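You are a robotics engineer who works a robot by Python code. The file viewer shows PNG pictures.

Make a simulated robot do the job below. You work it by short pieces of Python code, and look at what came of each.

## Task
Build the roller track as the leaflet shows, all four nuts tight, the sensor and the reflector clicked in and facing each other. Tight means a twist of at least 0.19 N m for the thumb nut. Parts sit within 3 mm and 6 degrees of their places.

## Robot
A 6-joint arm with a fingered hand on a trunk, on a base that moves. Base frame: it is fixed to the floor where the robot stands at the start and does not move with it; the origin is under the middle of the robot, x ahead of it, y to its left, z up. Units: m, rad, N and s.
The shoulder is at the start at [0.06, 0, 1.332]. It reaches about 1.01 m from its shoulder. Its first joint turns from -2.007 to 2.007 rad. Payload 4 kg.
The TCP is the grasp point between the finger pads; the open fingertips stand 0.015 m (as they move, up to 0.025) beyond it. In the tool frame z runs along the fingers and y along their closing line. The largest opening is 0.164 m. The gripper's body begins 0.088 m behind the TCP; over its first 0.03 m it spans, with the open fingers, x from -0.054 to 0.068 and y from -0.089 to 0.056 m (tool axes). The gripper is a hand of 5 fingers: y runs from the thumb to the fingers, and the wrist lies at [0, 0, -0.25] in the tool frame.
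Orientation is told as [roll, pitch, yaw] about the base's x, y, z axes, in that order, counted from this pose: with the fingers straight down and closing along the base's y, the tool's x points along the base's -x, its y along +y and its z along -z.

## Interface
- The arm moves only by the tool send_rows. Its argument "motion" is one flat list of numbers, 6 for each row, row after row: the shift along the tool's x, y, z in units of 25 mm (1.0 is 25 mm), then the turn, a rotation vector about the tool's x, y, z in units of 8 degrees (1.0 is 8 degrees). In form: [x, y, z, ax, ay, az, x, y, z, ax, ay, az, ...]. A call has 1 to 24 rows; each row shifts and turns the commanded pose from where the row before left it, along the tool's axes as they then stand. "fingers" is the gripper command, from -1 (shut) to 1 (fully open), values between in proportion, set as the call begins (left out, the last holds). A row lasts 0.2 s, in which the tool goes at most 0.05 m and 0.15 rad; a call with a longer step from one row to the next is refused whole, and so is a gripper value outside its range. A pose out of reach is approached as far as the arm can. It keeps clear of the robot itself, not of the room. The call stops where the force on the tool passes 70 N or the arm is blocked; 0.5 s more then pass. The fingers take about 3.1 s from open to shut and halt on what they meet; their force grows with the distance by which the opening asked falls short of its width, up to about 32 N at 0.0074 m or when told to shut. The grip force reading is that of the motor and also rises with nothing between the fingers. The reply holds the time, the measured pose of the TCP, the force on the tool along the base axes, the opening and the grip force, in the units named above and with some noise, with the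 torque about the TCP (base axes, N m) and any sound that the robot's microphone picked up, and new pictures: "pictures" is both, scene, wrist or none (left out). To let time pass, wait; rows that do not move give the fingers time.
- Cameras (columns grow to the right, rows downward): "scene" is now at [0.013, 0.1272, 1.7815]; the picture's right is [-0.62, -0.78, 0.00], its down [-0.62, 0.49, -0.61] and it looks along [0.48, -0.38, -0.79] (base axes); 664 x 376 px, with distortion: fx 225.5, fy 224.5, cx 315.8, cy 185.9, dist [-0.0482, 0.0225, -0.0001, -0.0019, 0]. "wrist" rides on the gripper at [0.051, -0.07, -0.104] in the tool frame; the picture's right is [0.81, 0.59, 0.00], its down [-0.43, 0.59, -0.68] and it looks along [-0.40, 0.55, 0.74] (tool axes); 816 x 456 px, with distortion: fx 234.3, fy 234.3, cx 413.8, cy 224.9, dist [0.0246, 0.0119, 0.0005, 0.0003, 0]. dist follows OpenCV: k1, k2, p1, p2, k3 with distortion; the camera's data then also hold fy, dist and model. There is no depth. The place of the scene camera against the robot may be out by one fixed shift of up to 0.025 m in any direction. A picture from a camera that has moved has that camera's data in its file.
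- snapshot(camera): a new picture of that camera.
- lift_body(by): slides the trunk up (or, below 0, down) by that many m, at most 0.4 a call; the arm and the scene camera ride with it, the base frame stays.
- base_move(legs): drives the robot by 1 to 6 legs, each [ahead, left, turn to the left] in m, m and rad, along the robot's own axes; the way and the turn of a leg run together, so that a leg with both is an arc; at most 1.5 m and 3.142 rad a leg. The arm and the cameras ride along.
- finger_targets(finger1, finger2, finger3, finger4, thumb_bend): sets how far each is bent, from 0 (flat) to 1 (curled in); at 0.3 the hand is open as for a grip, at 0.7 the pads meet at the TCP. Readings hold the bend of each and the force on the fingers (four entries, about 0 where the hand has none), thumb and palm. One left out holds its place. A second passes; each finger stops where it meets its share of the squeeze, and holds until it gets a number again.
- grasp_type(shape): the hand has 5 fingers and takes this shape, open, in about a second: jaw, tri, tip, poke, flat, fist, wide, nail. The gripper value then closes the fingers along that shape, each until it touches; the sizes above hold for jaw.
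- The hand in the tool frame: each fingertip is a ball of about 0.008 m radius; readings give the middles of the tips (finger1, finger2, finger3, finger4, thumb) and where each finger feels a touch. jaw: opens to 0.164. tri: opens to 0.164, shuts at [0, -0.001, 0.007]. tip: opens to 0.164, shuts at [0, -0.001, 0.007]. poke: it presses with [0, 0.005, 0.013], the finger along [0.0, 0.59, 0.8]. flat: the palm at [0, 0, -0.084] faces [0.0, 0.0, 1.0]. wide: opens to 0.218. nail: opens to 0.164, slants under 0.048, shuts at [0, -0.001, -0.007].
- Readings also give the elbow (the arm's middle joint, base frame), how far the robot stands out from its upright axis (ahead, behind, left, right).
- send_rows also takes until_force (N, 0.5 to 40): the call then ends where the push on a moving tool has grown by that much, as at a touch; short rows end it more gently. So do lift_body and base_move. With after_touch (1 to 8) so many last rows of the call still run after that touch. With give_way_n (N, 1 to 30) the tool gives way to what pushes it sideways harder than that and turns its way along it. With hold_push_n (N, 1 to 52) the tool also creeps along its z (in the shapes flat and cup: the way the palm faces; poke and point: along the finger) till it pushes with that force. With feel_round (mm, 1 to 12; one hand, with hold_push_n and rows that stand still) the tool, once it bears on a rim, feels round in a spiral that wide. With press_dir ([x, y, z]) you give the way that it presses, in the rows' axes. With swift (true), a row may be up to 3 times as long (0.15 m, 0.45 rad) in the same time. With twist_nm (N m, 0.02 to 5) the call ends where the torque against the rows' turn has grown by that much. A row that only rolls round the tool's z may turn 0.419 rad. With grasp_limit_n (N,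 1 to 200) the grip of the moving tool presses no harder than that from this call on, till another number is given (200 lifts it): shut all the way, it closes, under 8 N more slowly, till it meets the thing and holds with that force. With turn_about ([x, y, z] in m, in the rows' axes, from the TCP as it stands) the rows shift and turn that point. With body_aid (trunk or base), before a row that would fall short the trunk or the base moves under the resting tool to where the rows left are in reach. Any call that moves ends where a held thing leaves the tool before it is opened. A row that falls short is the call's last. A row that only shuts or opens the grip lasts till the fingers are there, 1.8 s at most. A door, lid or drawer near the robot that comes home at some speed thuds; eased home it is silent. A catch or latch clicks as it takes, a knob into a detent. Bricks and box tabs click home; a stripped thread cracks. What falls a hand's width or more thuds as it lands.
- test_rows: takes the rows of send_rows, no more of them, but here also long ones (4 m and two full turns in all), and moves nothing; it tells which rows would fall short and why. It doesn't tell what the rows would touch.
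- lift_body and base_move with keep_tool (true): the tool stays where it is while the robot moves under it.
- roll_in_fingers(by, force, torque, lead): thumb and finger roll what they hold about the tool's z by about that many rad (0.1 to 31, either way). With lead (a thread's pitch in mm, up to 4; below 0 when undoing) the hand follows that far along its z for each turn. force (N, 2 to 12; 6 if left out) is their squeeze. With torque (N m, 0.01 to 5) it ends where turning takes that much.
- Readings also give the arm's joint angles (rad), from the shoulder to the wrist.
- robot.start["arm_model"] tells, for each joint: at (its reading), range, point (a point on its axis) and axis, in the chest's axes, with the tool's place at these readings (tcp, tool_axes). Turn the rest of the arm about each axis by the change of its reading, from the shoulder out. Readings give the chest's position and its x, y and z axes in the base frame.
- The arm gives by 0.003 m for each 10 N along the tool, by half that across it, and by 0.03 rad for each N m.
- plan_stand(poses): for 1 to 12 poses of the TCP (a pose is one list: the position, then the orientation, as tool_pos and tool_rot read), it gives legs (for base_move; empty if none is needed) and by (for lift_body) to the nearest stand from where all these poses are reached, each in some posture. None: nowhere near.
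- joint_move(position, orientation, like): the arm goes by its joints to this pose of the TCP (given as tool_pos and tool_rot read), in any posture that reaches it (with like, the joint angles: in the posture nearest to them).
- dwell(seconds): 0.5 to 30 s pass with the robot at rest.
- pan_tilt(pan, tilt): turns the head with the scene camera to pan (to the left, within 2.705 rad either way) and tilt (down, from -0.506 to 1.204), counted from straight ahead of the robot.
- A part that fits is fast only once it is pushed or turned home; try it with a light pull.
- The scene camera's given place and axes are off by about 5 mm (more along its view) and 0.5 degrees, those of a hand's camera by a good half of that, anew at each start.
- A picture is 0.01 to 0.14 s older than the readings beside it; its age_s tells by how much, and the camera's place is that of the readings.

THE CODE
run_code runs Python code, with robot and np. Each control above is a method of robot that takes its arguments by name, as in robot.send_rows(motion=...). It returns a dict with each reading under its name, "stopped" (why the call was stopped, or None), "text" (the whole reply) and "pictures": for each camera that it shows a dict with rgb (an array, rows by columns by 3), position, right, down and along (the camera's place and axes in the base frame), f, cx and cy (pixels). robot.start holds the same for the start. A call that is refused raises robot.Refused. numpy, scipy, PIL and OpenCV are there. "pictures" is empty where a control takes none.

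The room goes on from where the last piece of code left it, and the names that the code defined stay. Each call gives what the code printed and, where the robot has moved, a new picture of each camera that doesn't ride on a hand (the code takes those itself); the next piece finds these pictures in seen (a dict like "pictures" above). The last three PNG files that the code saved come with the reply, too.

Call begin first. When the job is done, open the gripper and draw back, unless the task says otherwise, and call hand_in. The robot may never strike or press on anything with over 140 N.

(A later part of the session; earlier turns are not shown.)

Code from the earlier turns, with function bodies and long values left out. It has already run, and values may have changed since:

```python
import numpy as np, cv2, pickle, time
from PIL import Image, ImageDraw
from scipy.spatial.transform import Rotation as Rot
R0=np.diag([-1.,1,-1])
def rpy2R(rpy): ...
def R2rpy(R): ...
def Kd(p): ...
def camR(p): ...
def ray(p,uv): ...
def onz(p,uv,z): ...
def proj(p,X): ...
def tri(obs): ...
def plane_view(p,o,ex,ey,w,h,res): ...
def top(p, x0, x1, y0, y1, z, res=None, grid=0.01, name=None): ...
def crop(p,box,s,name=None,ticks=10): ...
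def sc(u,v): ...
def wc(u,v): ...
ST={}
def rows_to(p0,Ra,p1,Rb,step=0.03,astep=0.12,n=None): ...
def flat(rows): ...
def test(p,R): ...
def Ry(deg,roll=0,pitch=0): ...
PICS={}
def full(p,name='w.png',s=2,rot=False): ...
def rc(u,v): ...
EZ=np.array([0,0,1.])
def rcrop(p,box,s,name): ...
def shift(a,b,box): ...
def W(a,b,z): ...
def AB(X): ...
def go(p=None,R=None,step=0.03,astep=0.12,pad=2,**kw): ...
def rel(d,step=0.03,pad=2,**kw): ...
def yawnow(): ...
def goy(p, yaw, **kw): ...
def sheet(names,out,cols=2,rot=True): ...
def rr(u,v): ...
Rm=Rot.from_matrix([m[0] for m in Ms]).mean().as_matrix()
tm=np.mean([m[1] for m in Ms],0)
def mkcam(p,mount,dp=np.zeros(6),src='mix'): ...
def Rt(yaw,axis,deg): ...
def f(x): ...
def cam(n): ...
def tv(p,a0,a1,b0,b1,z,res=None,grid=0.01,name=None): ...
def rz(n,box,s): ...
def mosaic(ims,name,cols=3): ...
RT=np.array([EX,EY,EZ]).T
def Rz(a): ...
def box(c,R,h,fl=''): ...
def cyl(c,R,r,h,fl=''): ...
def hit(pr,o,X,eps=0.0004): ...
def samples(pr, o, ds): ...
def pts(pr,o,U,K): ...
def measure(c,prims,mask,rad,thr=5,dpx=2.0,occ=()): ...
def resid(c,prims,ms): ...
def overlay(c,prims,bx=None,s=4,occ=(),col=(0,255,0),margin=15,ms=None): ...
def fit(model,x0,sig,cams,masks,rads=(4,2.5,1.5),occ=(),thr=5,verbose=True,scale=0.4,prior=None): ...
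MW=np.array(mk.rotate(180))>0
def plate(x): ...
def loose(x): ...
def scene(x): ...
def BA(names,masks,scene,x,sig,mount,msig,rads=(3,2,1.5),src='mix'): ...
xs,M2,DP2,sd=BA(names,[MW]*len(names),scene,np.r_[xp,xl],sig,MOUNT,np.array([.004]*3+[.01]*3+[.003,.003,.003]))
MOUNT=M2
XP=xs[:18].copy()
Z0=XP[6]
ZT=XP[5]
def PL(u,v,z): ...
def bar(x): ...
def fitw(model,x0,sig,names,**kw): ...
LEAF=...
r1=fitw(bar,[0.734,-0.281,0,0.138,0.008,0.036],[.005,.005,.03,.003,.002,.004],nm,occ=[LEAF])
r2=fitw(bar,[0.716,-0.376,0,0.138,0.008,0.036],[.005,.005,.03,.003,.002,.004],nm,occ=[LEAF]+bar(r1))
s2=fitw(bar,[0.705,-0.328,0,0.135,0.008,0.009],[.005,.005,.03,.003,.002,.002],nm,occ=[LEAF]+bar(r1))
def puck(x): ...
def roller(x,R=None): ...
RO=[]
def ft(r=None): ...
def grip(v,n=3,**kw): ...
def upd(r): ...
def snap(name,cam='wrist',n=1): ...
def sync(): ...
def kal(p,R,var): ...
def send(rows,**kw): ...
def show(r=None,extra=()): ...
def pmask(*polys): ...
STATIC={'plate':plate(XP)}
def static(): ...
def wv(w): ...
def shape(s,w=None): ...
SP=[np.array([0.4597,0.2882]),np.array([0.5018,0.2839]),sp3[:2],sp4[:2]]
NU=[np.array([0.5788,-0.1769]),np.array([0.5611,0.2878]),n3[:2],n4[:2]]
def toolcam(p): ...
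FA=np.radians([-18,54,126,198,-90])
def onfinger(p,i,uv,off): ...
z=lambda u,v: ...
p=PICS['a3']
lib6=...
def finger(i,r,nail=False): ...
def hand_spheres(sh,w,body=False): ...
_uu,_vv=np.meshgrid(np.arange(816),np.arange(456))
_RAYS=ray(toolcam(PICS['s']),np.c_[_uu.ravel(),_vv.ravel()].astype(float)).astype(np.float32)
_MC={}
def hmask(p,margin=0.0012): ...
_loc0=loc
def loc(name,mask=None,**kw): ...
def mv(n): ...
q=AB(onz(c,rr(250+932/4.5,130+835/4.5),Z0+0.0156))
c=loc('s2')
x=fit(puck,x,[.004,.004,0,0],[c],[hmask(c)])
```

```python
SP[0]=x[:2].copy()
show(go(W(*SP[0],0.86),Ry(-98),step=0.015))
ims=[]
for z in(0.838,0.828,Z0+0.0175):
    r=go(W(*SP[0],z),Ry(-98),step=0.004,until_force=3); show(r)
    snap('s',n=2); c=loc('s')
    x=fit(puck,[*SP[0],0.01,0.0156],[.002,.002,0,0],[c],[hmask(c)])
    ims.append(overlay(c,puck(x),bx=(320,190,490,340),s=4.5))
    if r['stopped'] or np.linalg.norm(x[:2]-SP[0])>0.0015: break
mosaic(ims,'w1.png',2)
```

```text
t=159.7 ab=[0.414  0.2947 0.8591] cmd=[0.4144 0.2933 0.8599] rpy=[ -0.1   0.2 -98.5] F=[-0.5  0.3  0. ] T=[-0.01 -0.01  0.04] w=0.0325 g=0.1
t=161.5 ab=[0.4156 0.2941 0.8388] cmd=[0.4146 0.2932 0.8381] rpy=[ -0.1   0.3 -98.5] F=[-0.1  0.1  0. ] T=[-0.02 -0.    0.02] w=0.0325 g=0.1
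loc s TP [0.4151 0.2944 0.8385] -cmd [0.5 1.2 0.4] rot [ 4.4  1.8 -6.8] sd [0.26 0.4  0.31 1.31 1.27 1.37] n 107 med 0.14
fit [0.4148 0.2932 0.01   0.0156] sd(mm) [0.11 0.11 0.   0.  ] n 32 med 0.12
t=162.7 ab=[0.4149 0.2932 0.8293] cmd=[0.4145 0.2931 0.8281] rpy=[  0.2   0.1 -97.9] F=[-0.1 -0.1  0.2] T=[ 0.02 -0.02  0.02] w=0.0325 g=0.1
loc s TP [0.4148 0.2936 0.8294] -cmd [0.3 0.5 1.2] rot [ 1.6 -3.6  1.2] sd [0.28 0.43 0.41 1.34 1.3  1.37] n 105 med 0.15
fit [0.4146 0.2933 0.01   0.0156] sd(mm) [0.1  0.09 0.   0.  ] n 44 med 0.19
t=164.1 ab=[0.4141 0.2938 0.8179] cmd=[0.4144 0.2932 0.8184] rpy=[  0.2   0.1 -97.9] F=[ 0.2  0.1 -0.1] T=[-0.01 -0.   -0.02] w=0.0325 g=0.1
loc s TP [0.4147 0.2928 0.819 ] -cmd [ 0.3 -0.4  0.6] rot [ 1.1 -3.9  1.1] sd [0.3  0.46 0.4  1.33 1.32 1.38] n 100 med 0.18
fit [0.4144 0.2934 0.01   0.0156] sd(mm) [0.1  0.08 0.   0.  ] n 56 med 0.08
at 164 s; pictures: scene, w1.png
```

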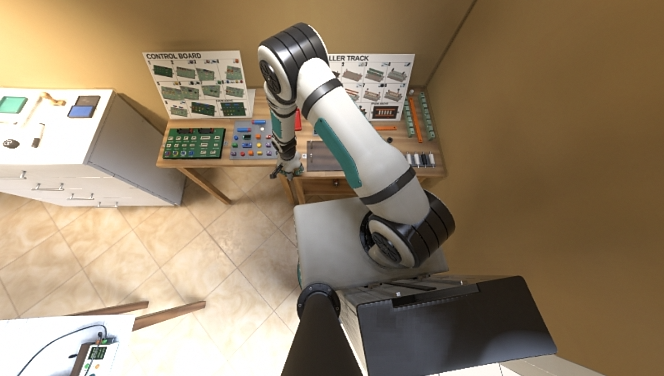

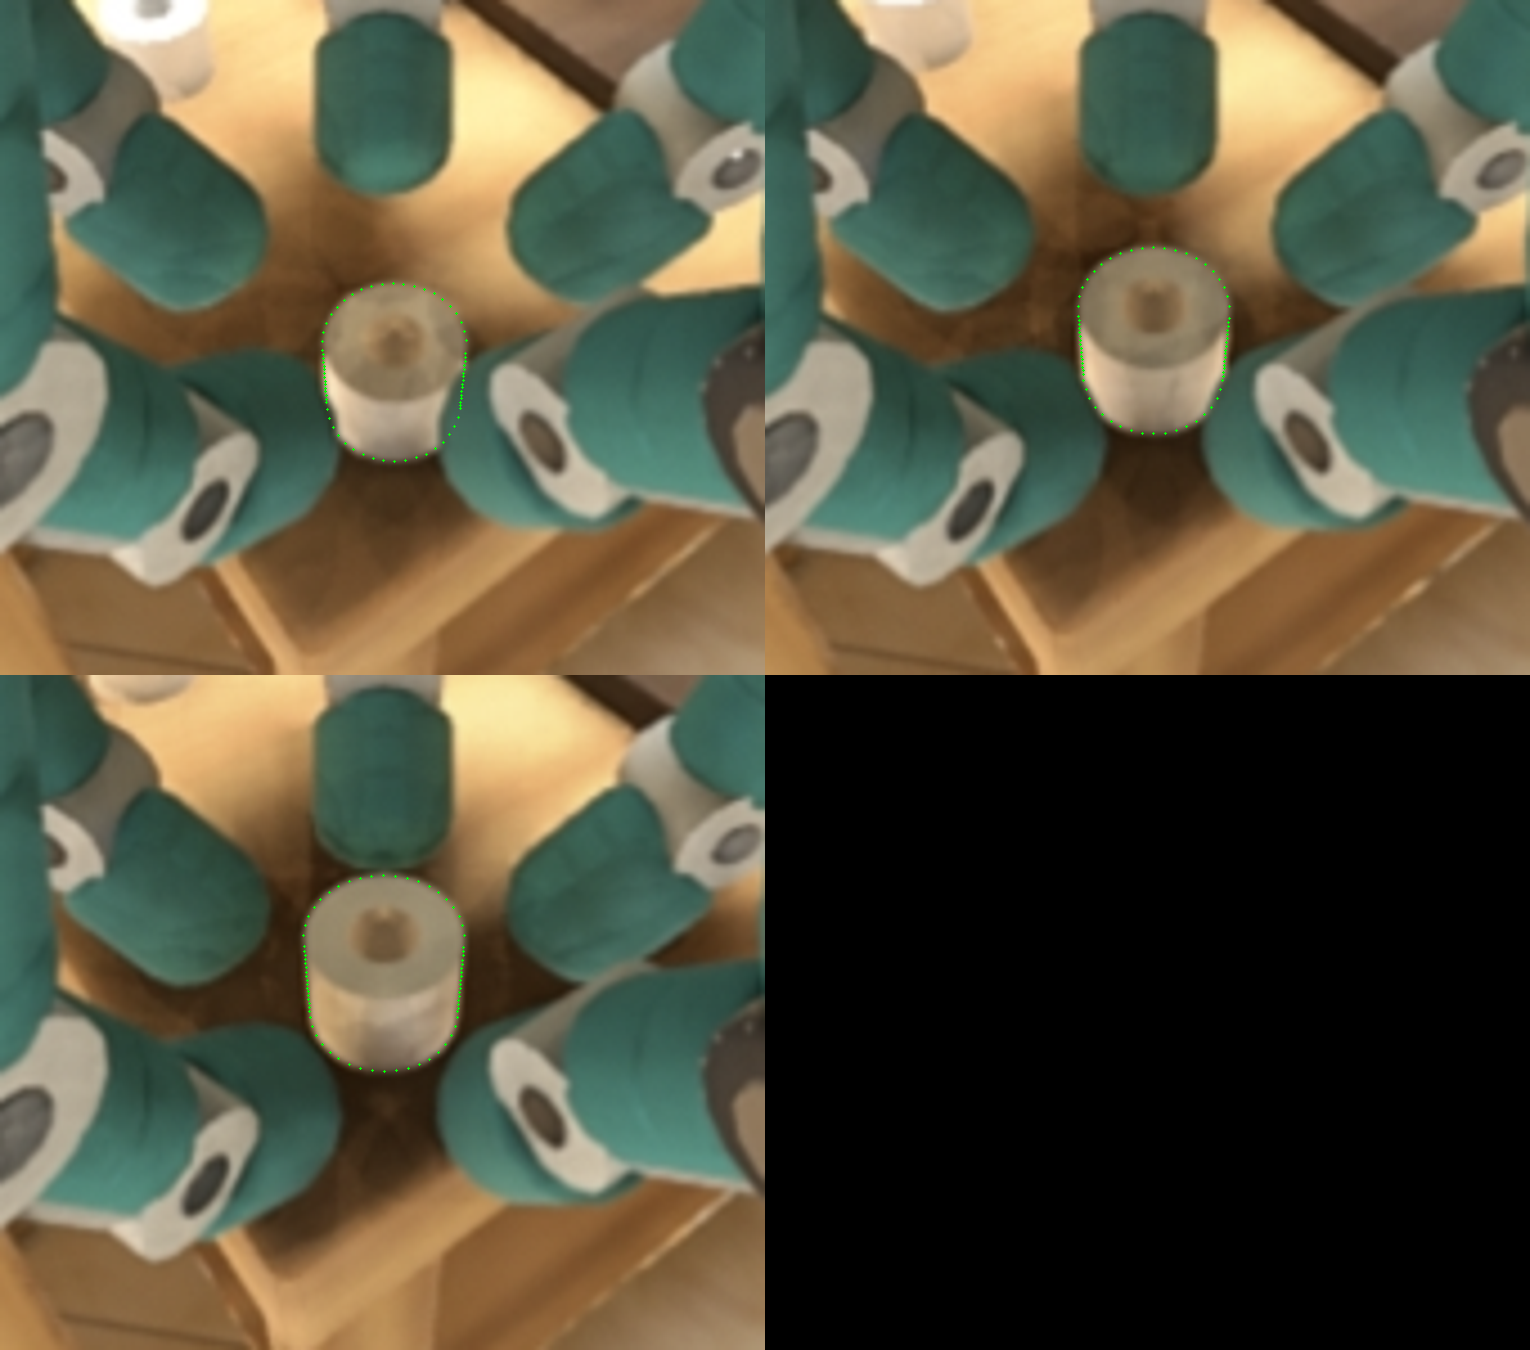

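```python
r=grip(-1,n=5,grasp_limit_n=14); show(r,['finger forces']); ft()
snap('g',n=2); c=loc('g')
x=fit(puck,[*SP[0],0.01,0.0156],[.002,.002,0,0],[c],[hmask(c,0)])
def intool(c,pr): return [(k,c['TR'].T@(cc-c['TP']),c['TR'].T@R,h,fl) for k,cc,R,h,fl in pr]
def inworld(c,pr): return [(k,c['TR']@cc+c['TP'],c['TR']@R,h,fl) for k,cc,R,h,fl in pr]
h0=intool(c,puck(x))[0][1]; print('in tool',h0)
im1=overlay(c,puck(x),bx=(320,190,490,340),s=4.5)
r=rel([0,0,0.03],step=0.006); show(r,['finger forces'])
r=rel([0,0,0.07],step=0.02); show(r,['finger forces'])
p=snap('g2',n=3); t=toolcam(p)
def hpuck(x,fl=''):
    R=Rot.from_rotvec([x[3],x[4],0]).as_matrix()@R0
    return [cyl(x[:3],R,x[5],x[6]/2,fl),cyl(x[:3],R,x[7],x[6]/2,'Hb')]
xh=fit(hpuck,[*h0,0,0,0.01,0.0156,0.0043],[.001,.001,.0003,.03,.03,0,0,0.0003],[t],[hmask(p,0)],rads=(2.5,1.5))
mosaic([im1,overlay(t,hpuck(xh),bx=(360,200,450,290),s=8)],'w1.png',2)
```

```text
t=165.9 ab=[0.414  0.2938 0.8179] cmd=[0.4145 0.293  0.8187] rpy=[  0.2   0.1 -97.9] F=[0.3 0.  0.1] T=[ 0.01  0.01 -0.01] w=0.0133 g=13.6 | finger forces: [13.1, 12.3, 14.3, 12.5, 13.4, 0.0] | touch: [[0.008, -0.0026, 0.0059], [0.0045, 0.0093, 0.0054], [-0.0069, 0.0085, 0.0071], [-0.009, -0.0016, 0.0058], [0.0012, -0.0091, 0.0053]]
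jaw w 0.0133 bend [0.68, 0.67, 0.66, 0.67, 0.67] [[12.8, -3.0, 6.0], [10.2, 11.6, 6.3], [-9.2, 12.1, 6.4], [-12.4, -4.9, 5.7], [0.4, -12.9, 5.5]]
loc g TP [0.4146 0.2931 0.8187] -cmd [0.  0.2 0. ] rot [ 0.6 -1.9  0.7] sd [0.3  0.46 0.4  1.33 1.33 1.38] n 95 med 0.2
fit [0.4144 0.2935 0.01   0.0156] sd(mm) [1.2 1.7 0.  0. ] n 2 med 0.32
in tool [ 0.0003 -0.0003  0.0099]
t=167.6 ab=[0.4139 0.2928 0.8464] cmd=[0.4145 0.293  0.8484] rpy=[  0.2   0.1 -97.9] F=[ 0.3  0.  -0.2] T=[ 0.    0.   -0.02] w=0.0133 g=13.6 | finger forces: [12.9, 13.5, 15.1, 12.9, 13.1, 0.1] | touch: [[0.0079, -0.0026, 0.0058], [0.0042, 0.0103, 0.0055], [-0.0076, 0.0091, 0.0069], [-0.0089, -0.0022, 0.0057], [0.0017, -0.0086, 0.0055]]
t=169.0 ab=[0.414  0.2931 0.92  ] cmd=[0.4144 0.293  0.9186] rpy=[  0.2   0.1 -97.9] F=[ 0.  -0.5  0.6] T=[-0.01  0.04 -0.01] w=0.0131 g=13.7 | finger forces: [13.4, 13.6, 15.1, 13.1, 13.7, 0.0] | touch: [[0.0082, -0.0029, 0.0067], [0.0051, 0.0091, 0.0057], [-0.0072, 0.0091, 0.0071], [-0.0092, -0.0018, 0.0059], [0.0012, -0.008, 0.0059]]
fit [ 0.0008 -0.0001  0.0099  0.0083  0.0012  0.01    0.0156  0.0042] sd(mm) [ 0.38  0.4   0.29 28.66 28.88  0.    0.    0.19] n 10 med 0.15
at 169 s; pictures: scene, w1.png
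```

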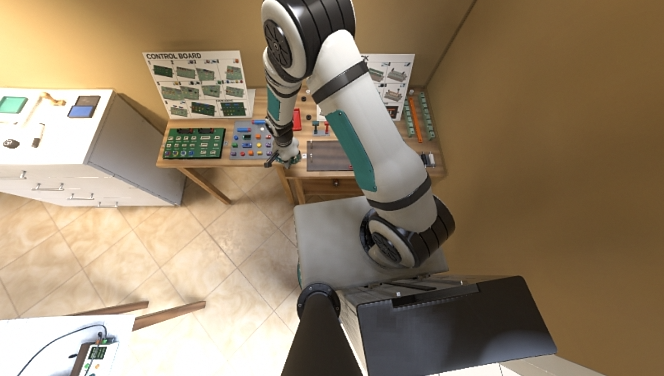

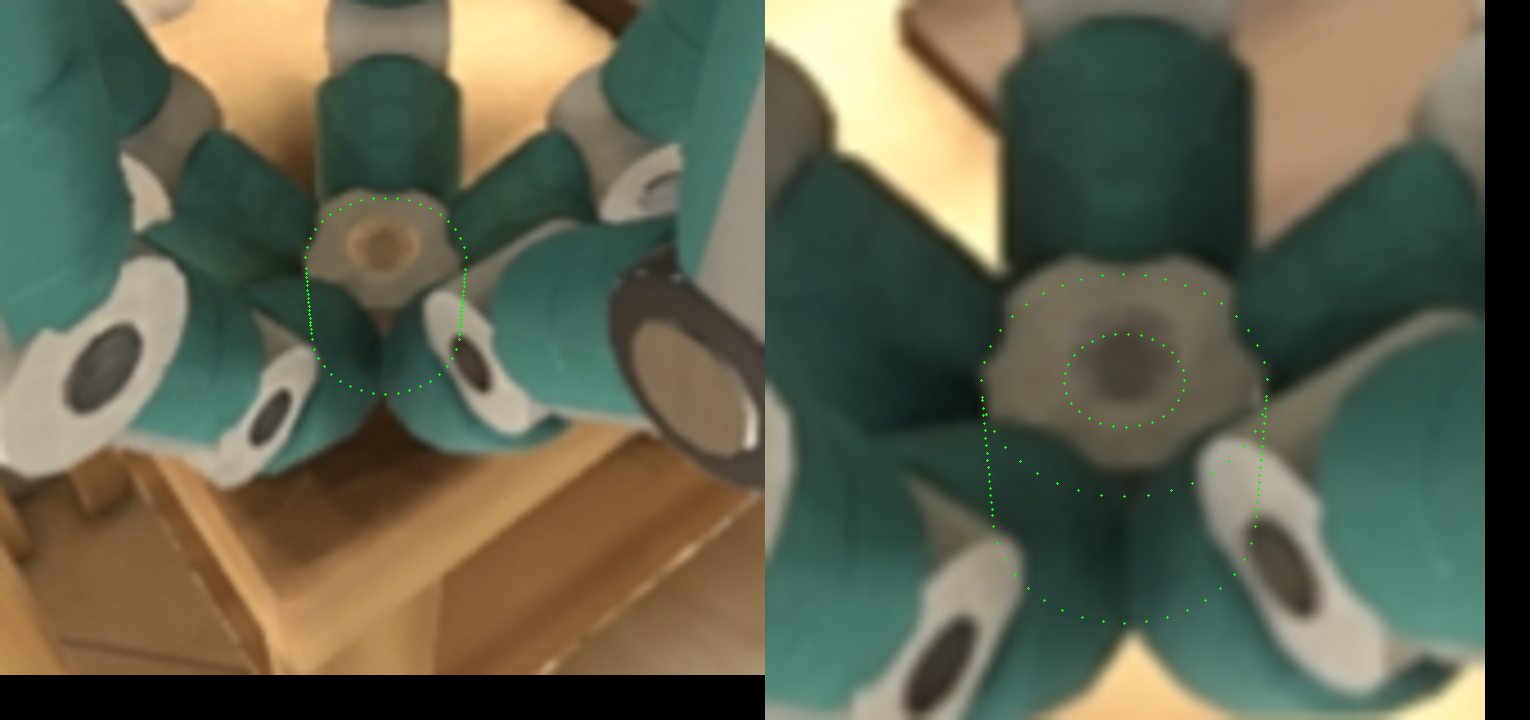

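```python
def htop(x):
    R=R0; c=np.array(x[:3])+[0,0,0.004]
    return [cyl(c,R,x[3],0.004,'bz'),cyl(c,R,x[4],0.004,'Hb')]
def touchc():
    T=np.array([t for t in ST['r']['touch'] if t is not None and len(t)==3]); return T.mean(0)
print(touchc())
xh=fit(htop,[-0.0004,0.0011,0.001,0.01,0.0043],[.001,.001,.001,0,0.0003],[t],[None],rads=(2.5,1.5,1.2),thr=3)
im1=overlay(t,htop(xh),bx=(360,200,450,290),s=8)
STUD={'FL':PL(-XP[7],XP[8],0),'BL':PL(XP[7],XP[8],0),'FR':PL(-XP[7],-XP[8],0),'BR':PL(XP[7],-XP[8],0)}; ZS=XP[9]
print({k:AB(v) for k,v in STUD.items()})
R=Ry(-98); off=np.array([xh[0],xh[1],xh[2]+0.0156])
show(go(STUD['FL']+EZ*(ZS+0.02)-R@off,R,step=0.02))
show(go(STUD['FL']+EZ*(ZS+0.006)-R@off,R,step=0.005))
snap('s',n=2); c=loc('s',occ=inworld(cam('s'),hpuck([*(off-[0,0,.0078]),0,0,0.01,0.0156,0.004])))
mosaic([overlay(c,static(),bx=(200,100,616,456),s=2.6),im1],'w1.png',2)
```

```text
[-0.0004  0.0011  0.0063]
fit [-0.0004  0.0014  0.0015  0.01    0.0042] sd(mm) [0.31 0.39 0.59 0.   0.13] n 56 med 0.23
{'FL': array([0.4608, 0.2025, 0.    ]), 'BL': array([0.5328, 0.2027, 0.    ]), 'FR': array([ 0.4617, -0.0537,  0.    ]), 'BR': array([ 0.5337, -0.0534,  0.    ])}
t=170.7 ab=[0.4594 0.2011 0.9172] cmd=[0.4594 0.2025 0.9168] rpy=[  0.1  -0.3 -98.1] F=[-0.1 -0.4 -0.3] T=[-0.02 -0.01  0.  ] w=0.0131 g=14.6 | touch: [[0.008, -0.0025, 0.005], [0.0053, 0.0097, 0.0058], [-0.006, 0.0093, 0.0064], [-0.0096, -0.0021, 0.0061], [0.0007, -0.0078, 0.0064]]
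t=171.9 ab=[0.4612 0.2008 0.9011] cmd=[0.4597 0.2025 0.9025] rpy=[  0.    0.2 -97.9] F=[ 0.2  0.2 -0.4] T=[-0.    0.01  0.02] w=0.0131 g=13.9 | touch: [[0.008, -0.0026, 0.006], [0.005, 0.0098, 0.0057], [-0.007, 0.0087, 0.0063], [-0.0101, -0.002, 0.006], [0.0014, -0.0074, 0.0055]]
loc s TP [0.461  0.2009 0.9022] -cmd [ 1.3 -1.6 -0.3] rot [ 1.2 -0.9  1.3] sd [0.18 0.17 0.41 1.34 1.44 1.16] n 148 med 0.26
at 172 s; pictures: scene
```

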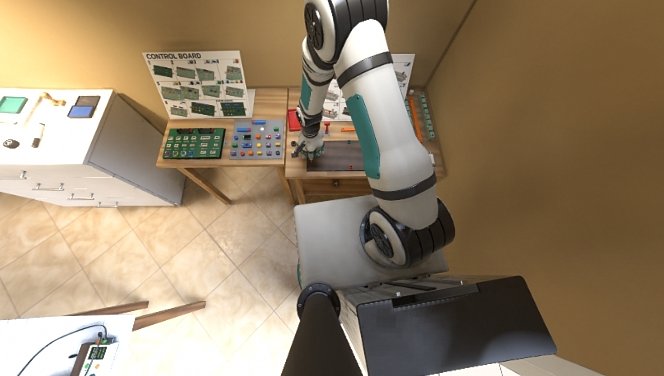

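```python
HOCC=hpuck([*(off-[0,0,.0078]),0,0,0.01,0.0156,0.004])
def servo(target,off,R,hocc=(),n=4,tol=0.0004,name='s',gain=1.0,verbose=True):
    for i in range(n+1):
        snap(name,n=1); c=loc(name,occ=inworld(cam(name),hocc),update=False,verbose=False)
        e=target-(c['TP']+c['TR']@off); er=Rot.from_matrix(R@c['TR'].T).as_rotvec()
        if verbose: print(' servo err mm',np.round(AB(e)*1000,2),'rot mrad',np.round(AB(er)*1000,1),'reading-vision',np.round(AB(ST['p']-c['TP'])*1000,1))
        if np.linalg.norm(e[:2])<tol or i==n: break
        ST['cp']=c['TP'].copy(); ST['P']=0.05
        r=rel(e*gain,pad=3)
        if r['stopped']: show(r); break
    ST['cp']=c['TP'].copy(); ST['P']=0.05
    return c
c=servo(STUD['FL']+EZ*(ZS+0.003),off,R,HOCC,n=5)
overlay(c,static(),bx=(200,100,616,456),s=3.5).save('w1.png')
```

```text
servo err mm [-1.62  1.89 -2.43] rot mrad [-1.7  0.8 -1.8] reading-vision [ 0.3 -0.1 -1.1]
 servo err mm [ 0.09 -0.78  0.46] rot mrad [-0.5  1.2 -1.6] reading-vision [ 0.1  0.2 -0.8]
 servo err mm [ 0.06 -0.9   0.26] rot mrad [-0.5  1.3 -1.6] reading-vision [ 0.2  0.2 -0.9]
 servo err mm [ 1.32  0.03 -1.17] rot mrad [-1.1  0.9 -1.6] reading-vision [-0.3 -0.5  0.3]
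 servo err mm [-0.46  0.08  0.14] rot mrad [-0.   1.2 -2.1] reading-vision [ 0.  -0.4 -0.3]
 servo err mm [ 0.52 -0.05  0.02] rot mrad [-0.2  0.9 -2.3] reading-vision [0.3 0.5 0.2]
at 176 s; pictures: scene, w1.png
```

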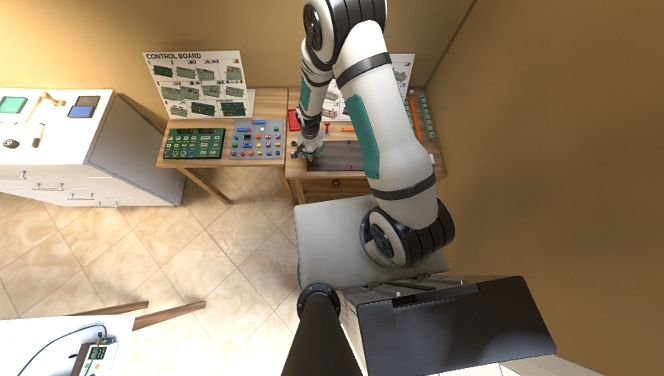

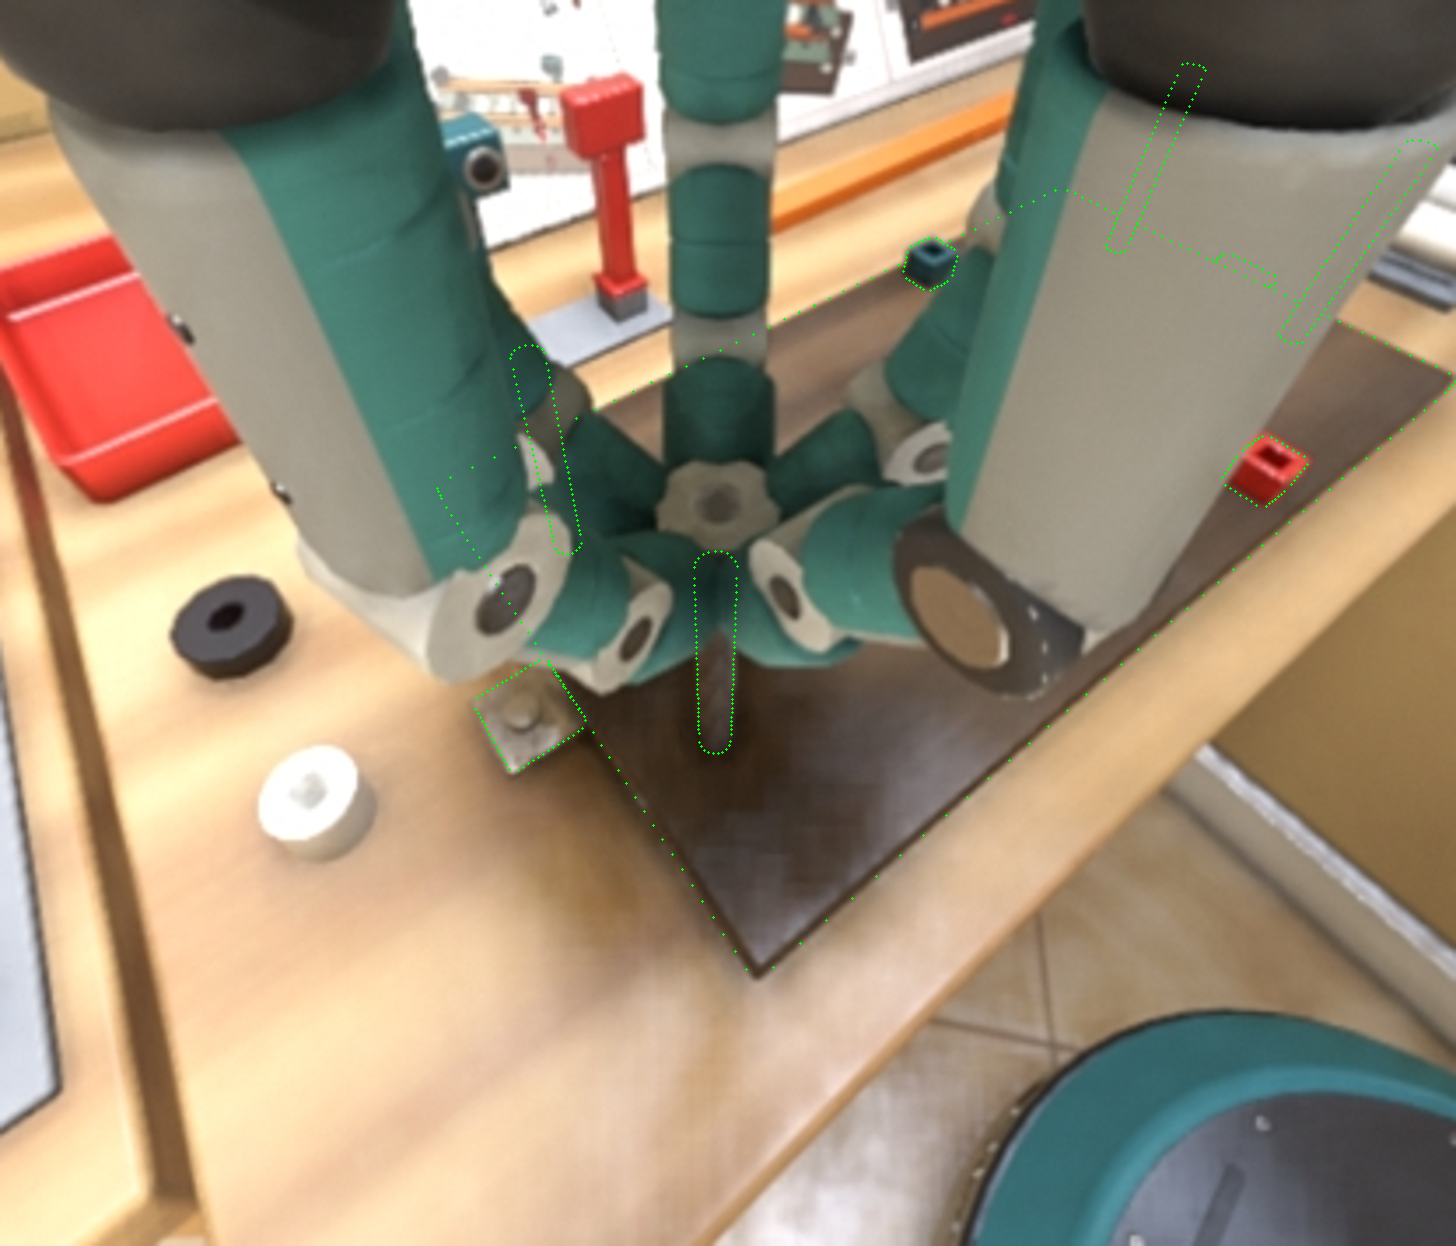

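```python
r=rel([0,0,-0.010],step=0.001,until_force=3); show(r)
snap('s',n=1); c=loc('s',occ=inworld(cam('s'),HOCC),update=False)
print('bottom of spacer rel. stud top',AB(c['TP']+c['TR']@off-STUD['FL']-EZ*ZS)*1000)
overlay(c,static(),bx=(300,150,516,366),s=5).save('w1.png')
```

```text
t=179.2 ab=[0.459  0.2028 0.8903] cmd=[0.4588 0.2029 0.8897] rpy=[  0.    0.2 -97.9] F=[-0.3 -0.3 -0.4] T=[0. 0. 0.] w=0.0134 g=14.2 | touch: [[0.0078, -0.0017, 0.0054], [0.0042, 0.0099, 0.0053], [-0.0069, 0.0097, 0.0072], [-0.0098, -0.0015, 0.0064], [0.001, -0.0079, 0.0058]]
loc s TP [0.4589 0.2028 0.89  ] -cmd [ 0.1 -0.1  0.2] rot [ 0.5 -0.6  0.8] sd [0.18 0.18 0.41 1.34 1.45 1.17] n 124 med 0.31
bottom of spacer rel. stud top [-0.4496 -0.0245 -6.7758]
at 179 s; pictures: scene, w1.png
```

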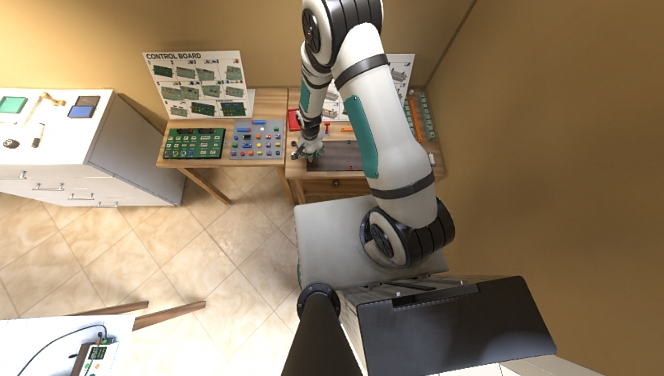

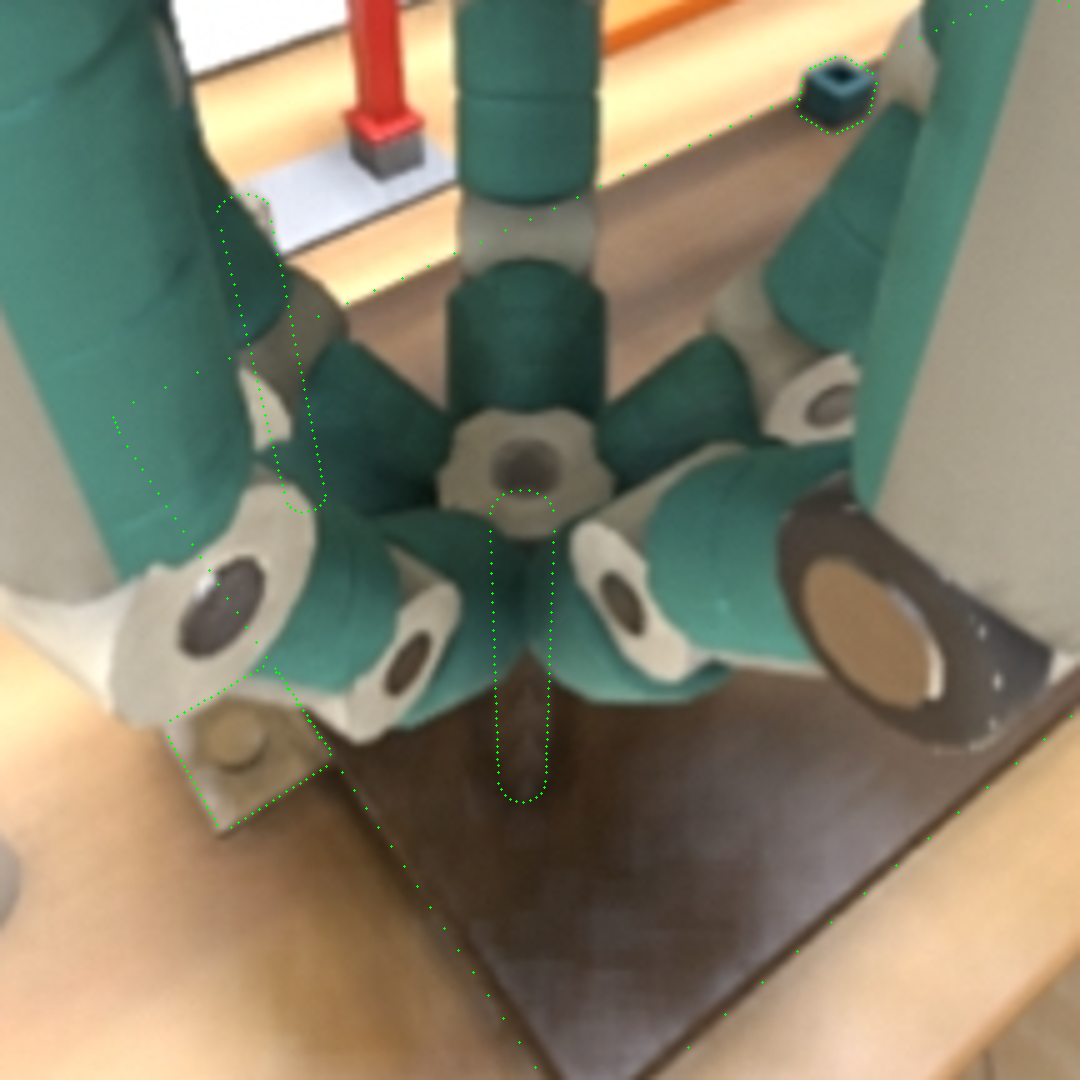

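```python
r=go(STUD['FL']+EZ*(ZT+0.004)-R@off,None,step=0.004,until_force=5); show(r)
if not r['stopped']:
    r=rel([0,0,-0.007],step=0.001,until_force=3); show(r)
snap('s',n=1); c=loc('s',occ=inworld(cam('s'),HOCC),update=False)
print('bottom of spacer rel. plate',AB(c['TP']+c['TR']@off-STUD['FL']-EZ*ZT)*1000)
overlay(c,static(),bx=(300,110,516,326),s=5).save('w1.png')
```

```text
t=182.8 ab=[0.4588 0.2034 0.8302] cmd=[0.4593 0.2029 0.8304] rpy=[  0.    0.2 -97.9] F=[-0.  -0.2 -0.3] T=[-0.    0.01  0.02] w=0.0135 g=14.1 | touch: [[0.0079, -0.0018, 0.0062], [0.0056, 0.0103, 0.0052], [-0.0072, 0.009, 0.0069], [-0.0094, -0.0016, 0.0058], [0.0005, -0.0077, 0.0055]]
t=184.3 ab=[0.4583 0.2044 0.8285] cmd=[0.4583 0.2044 0.8285] rpy=[ -0.    0.1 -97.9] F=[ 0.3 -0.3  0.2] T=[-0.02 -0.02 -0.02] w=0.0137 g=14.3 STOP: stopped in row 5: the force on the tool changed by as much as was asked; the commanded pose now lies on the row's line, as far along as the tool got | touch: [[0.0079, -0.0012, 0.0058], [0.0053, 0.0106, 0.006], [-0.0063, 0.0085, 0.007], [-0.01, -0.001, 0.0047], [0.0003, -0.0082, 0.0061]] | stopped in row 5: the force on the tool changed by as much as was asked; the commanded pose now lies on the row's line, as far along as the tool got
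loc s TP [0.4589 0.204  0.828 ] -cmd [ 0.6 -0.4 -0.5] rot [ 0.3 -0.4 -1.3] sd [0.16 0.13 0.33 1.35 1.4  0.87] n 74 med 0.09
bottom of spacer rel. plate [-0.4847  1.1803  1.6077]
at 184 s; pictures: scene, w1.png
```

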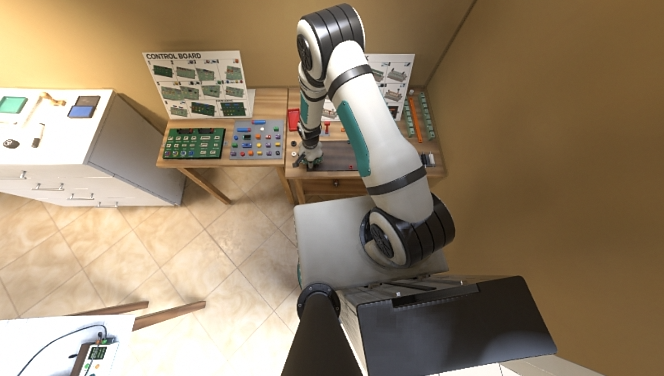

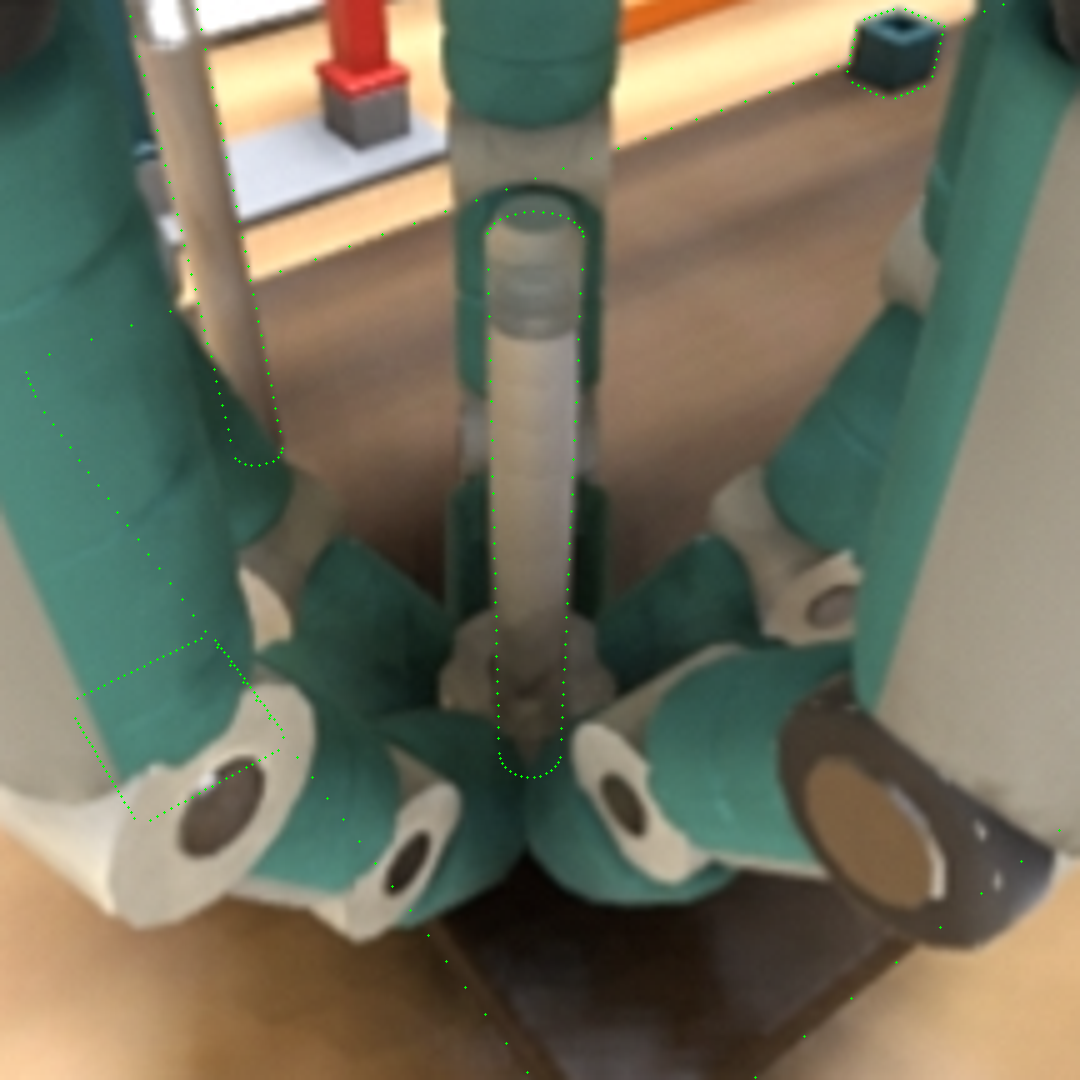

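```python
def show(r=None,extra=()):
    r=r or ST['r']
    s='t=%.1f ab=%s cmd=%s rpy=%s F=%s T=%s w=%.4f g=%.1f'%(r['time_s'],AB(ST['p']),AB(ST['cp']),np.round(np.degrees(R2rpy(ST['R'])),1),np.round(AB(r.get('mean force',r['ft_force'])),1),np.round(AB(r['wrist_torque']),2),r['width'],r['grip_force'])
    if r.get('stopped'): s+=' STOP: '+str(r['stopped']).split('; the commanded pose now')[0]
    known={'touch','time_s','tool_pos','tool_rot','ft_force','wrist_torque','width','grip_force','shape','bend','finger forces','fingertips','joint angles','elbow','trunk travel left (down, up)','robot x, y, heading','stands out','chest position','chest axes','head pan, tilt','stopped','text','pictures','mean force',"joints allow a turn about the tool's z of"}
    for k in r:
        if (k not in known and not k.startswith('stopped in')) or k in extra: s+=' | %s: %s'%(k,r[k])
    print(s)
r=grip(wv(0.034),n=5); show(r)
r=rel([0,0,0.085],step=0.012); show(r)
snap('s',n=2); c=loc('s')
SPR=0.01;SPH=0.0156
def onstud(k,z,r,h): return [cyl(STUD[k]+EZ*(z+h/2),RT,r,h/2,'s')]
STATIC['spFL']=onstud('FL',ZT,SPR,SPH)
im1=overlay(c,static(),bx=(300,200,516,400),s=4)
show(go(W(*SP[1],0.905),Ry(-98),step=0.015))
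show(go(W(*SP[1],0.865),Ry(-98),step=0.01))
snap('s',n=2); c=loc('s')
x=fit(puck,[*SP[1],0.01,0.0156],[.002,.002,0,0],[c],[hmask(c)])
mosaic([im1,overlay(c,static()+puck(x),bx=(300,200,516,400),s=4)],'w1.png',2)
```

```text
t=186.4 ab=[0.4581 0.2043 0.8282] cmd=[0.4583 0.2044 0.8285] rpy=[ -0.    0.1 -97.9] F=[ 0.  -0.3  0.6] T=[-0.02  0.01  0.  ] w=0.0330 g=0.0
t=188.5 ab=[0.4592 0.2024 0.9122] cmd=[0.4588 0.2033 0.9128] rpy=[  0.    0.2 -97.9] F=[-0.1  0.1 -0. ] T=[0.03 0.   0.01] w=0.0330 g=0.1
loc s TP [0.4588 0.2024 0.9128] -cmd [ 0. -1. -0.] rot [-0.2 -0.9 -0.4] sd [0.18 0.17 0.41 1.28 1.35 1.11] n 169 med 0.3
t=190.4 ab=[0.5041 0.2825 0.9054] cmd=[0.5021 0.2837 0.9051] rpy=[ -0.2  -0.2 -98.1] F=[ 0.   0.3 -0.3] T=[0.01 0.01 0.  ] w=0.0330 g=0.0
t=191.9 ab=[0.5028 0.2861 0.8633] cmd=[0.5019 0.2842 0.8648] rpy=[ -0.1  -0.1 -98.1] F=[ 0.4  0.1 -0.4] T=[-0.01 -0.02  0.01] w=0.0330 g=0.1
loc s TP [0.5028 0.2855 0.864 ] -cmd [ 0.9  1.3 -0.8] rot [-2.3  1.9  1.2] sd [0.14 0.2  0.29 0.96 1.2  0.54] n 185 med 0.15
fit [0.5015 0.2845 0.01   0.0156] sd(mm) [0.1 0.1 0.  0. ] n 41 med 0.08
at 192 s; pictures: scene, w1.png
```

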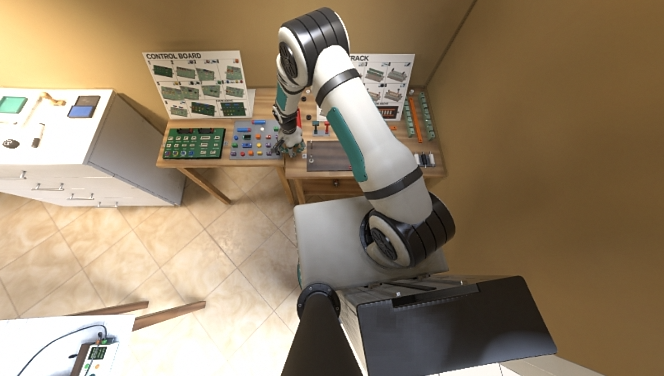

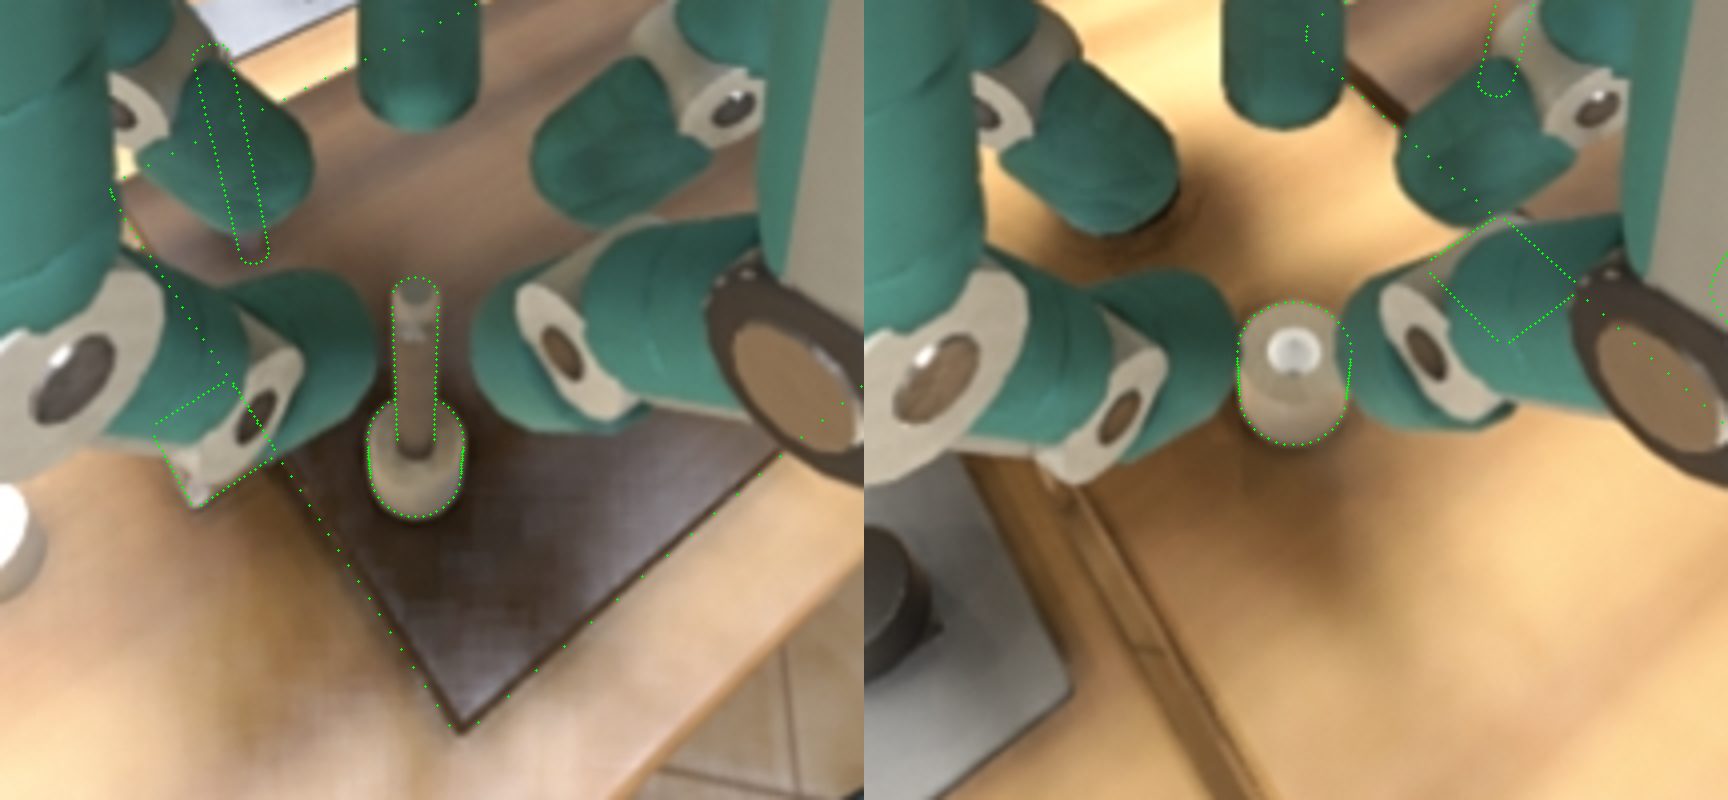

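```python
def sdf(pr,X):
    k,c,R,h,fl=pr; l=(X-c)@R
    q=np.abs(l)-h if k=='box' else np.c_[np.hypot(l[:,0],l[:,1])-h[0],np.abs(l[:,2])-h[1]]
    return np.linalg.norm(np.maximum(q,0),axis=1)+np.minimum(q.max(1),0)
ENV={'wallR':[box(W(0.5,-0.422-0.5,1),RT,[2,0.5,2])],'wallB':[box(W(0.928+0.5,0,1),RT,[0.5,2,2])],'leaf':[LEAF],'table':[box(W(0.66,0,Z0-0.05),RT,[0.265,1,0.05])],
 'leafbase':[box(W(0.79,-0.036,Z0+0.002),RT,[0.105,0.21,0.003])],
 'tray':[box(W(0.70,0.268,Z0+0.01),RT,[0.07,0.032,0.01])],
 'sensor':[box(W(0.617,0.18,Z0+0.05),RT,[0.008,0.008,0.05]),box(W(0.617,0.18,Z0+0.09),RT,[0.012,0.019,0.012])],
 'refl':[box(W(0.617,0.127,Z0+0.05),RT,[0.008,0.008,0.05]),box(W(0.617,0.127,Z0+0.09),RT,[0.008,0.014,0.012])],
 'r1':bar(r1),'r2':bar(r2),'s2':bar(s2),'s1':[loose(np.r_[Z0,xs[18:]])[-1]],'rollers':sum([roller(x) for x in RO],[])}
for i in range(4): ENV['nut%d'%i]=puck([*NU[i],0.0127,0.0126])
def clear(p,R,sh,w,skip=(),top=5,quiet=False):
    C,Rr=hand_spheres(sh,w,True); X=p+C@R.T; out={}
    for k,prs in list(ENV.items())+list(STATIC.items()):
        if k in skip: continue
        out[k]=min((sdf(pr,X)-Rr).min() for pr in prs)
    o=sorted(out.items(),key=lambda t:t[1])[:top]
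    if not quiet: print('clear',[(k,round(v*1000,1)) for k,v in o])
    return o
clear(W(*SP[1],Z0+0.0175),Ry(-98),'jaw',0.034)
def pick_puck(ab,R,rad,h,zs=(0.838,),zt=0.0175,force=14):
    ab=np.array(ab,float)
    for z in list(zs)+[Z0+zt]:
        r=go(W(*ab,z),R,step=0.005,until_force=3); show(r)
        if r['stopped']: return False
        snap('s',n=1); c=loc('s')
        x=fit(puck,[*ab,rad,h],[.002,.002,0,0],[c],[hmask(c)])
        d=np.linalg.norm(x[:2]-ab); ab=x[:2]
        overlay(c,puck(x),bx=(320,190,490,340),s=4.5).save('w1.png')
        if d>0.002: print('moved?'); return False
    return True
ok=pick_puck(x[:2],Ry(-98),SPR,SPH); print(ok)
```

```text
clear [('table', np.float64(2.5)), ('plate', np.float64(8.6)), ('nut1', np.float64(15.8)), ('spFL', np.float64(29.4)), ('sensor', np.float64(69.6))]
t=193.7 ab=[0.5007 0.2849 0.8378] cmd=[0.5014 0.2846 0.838 ] rpy=[ -0.1  -0.1 -98.1] F=[ 0.1 -0.2 -0.2] T=[-0.03  0.01  0.  ] w=0.0330 g=0.0
loc s TP [0.5012 0.2846 0.838 ] -cmd [-0.2 -0.   0. ] rot [-1.1  1.7  0.9] sd [0.12 0.17 0.23 0.86 1.16 0.5 ] n 197 med 0.13
fit [0.5015 0.2845 0.01   0.0156] sd(mm) [0.11 0.11 0.   0.  ] n 32 med 0.11
t=195.2 ab=[0.5013 0.2839 0.819 ] cmd=[0.5015 0.2844 0.8185] rpy=[ -0.1  -0.1 -98.1] F=[-0.2  0.2  0.7] T=[ 0.03  0.   -0.02] w=0.0330 g=0.2
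loc s TP [0.5006 0.2842 0.8194] -cmd [-0.9 -0.2  0.9] rot [-1.6  2.2  1. ] sd [0.1  0.16 0.23 0.83 1.14 0.46] n 197 med 0.16
fit [0.5012 0.2845 0.01   0.0156] sd(mm) [0.1  0.08 0.   0.  ] n 57 med 0.1
True
at 195 s; pictures: scene, w1.png
```

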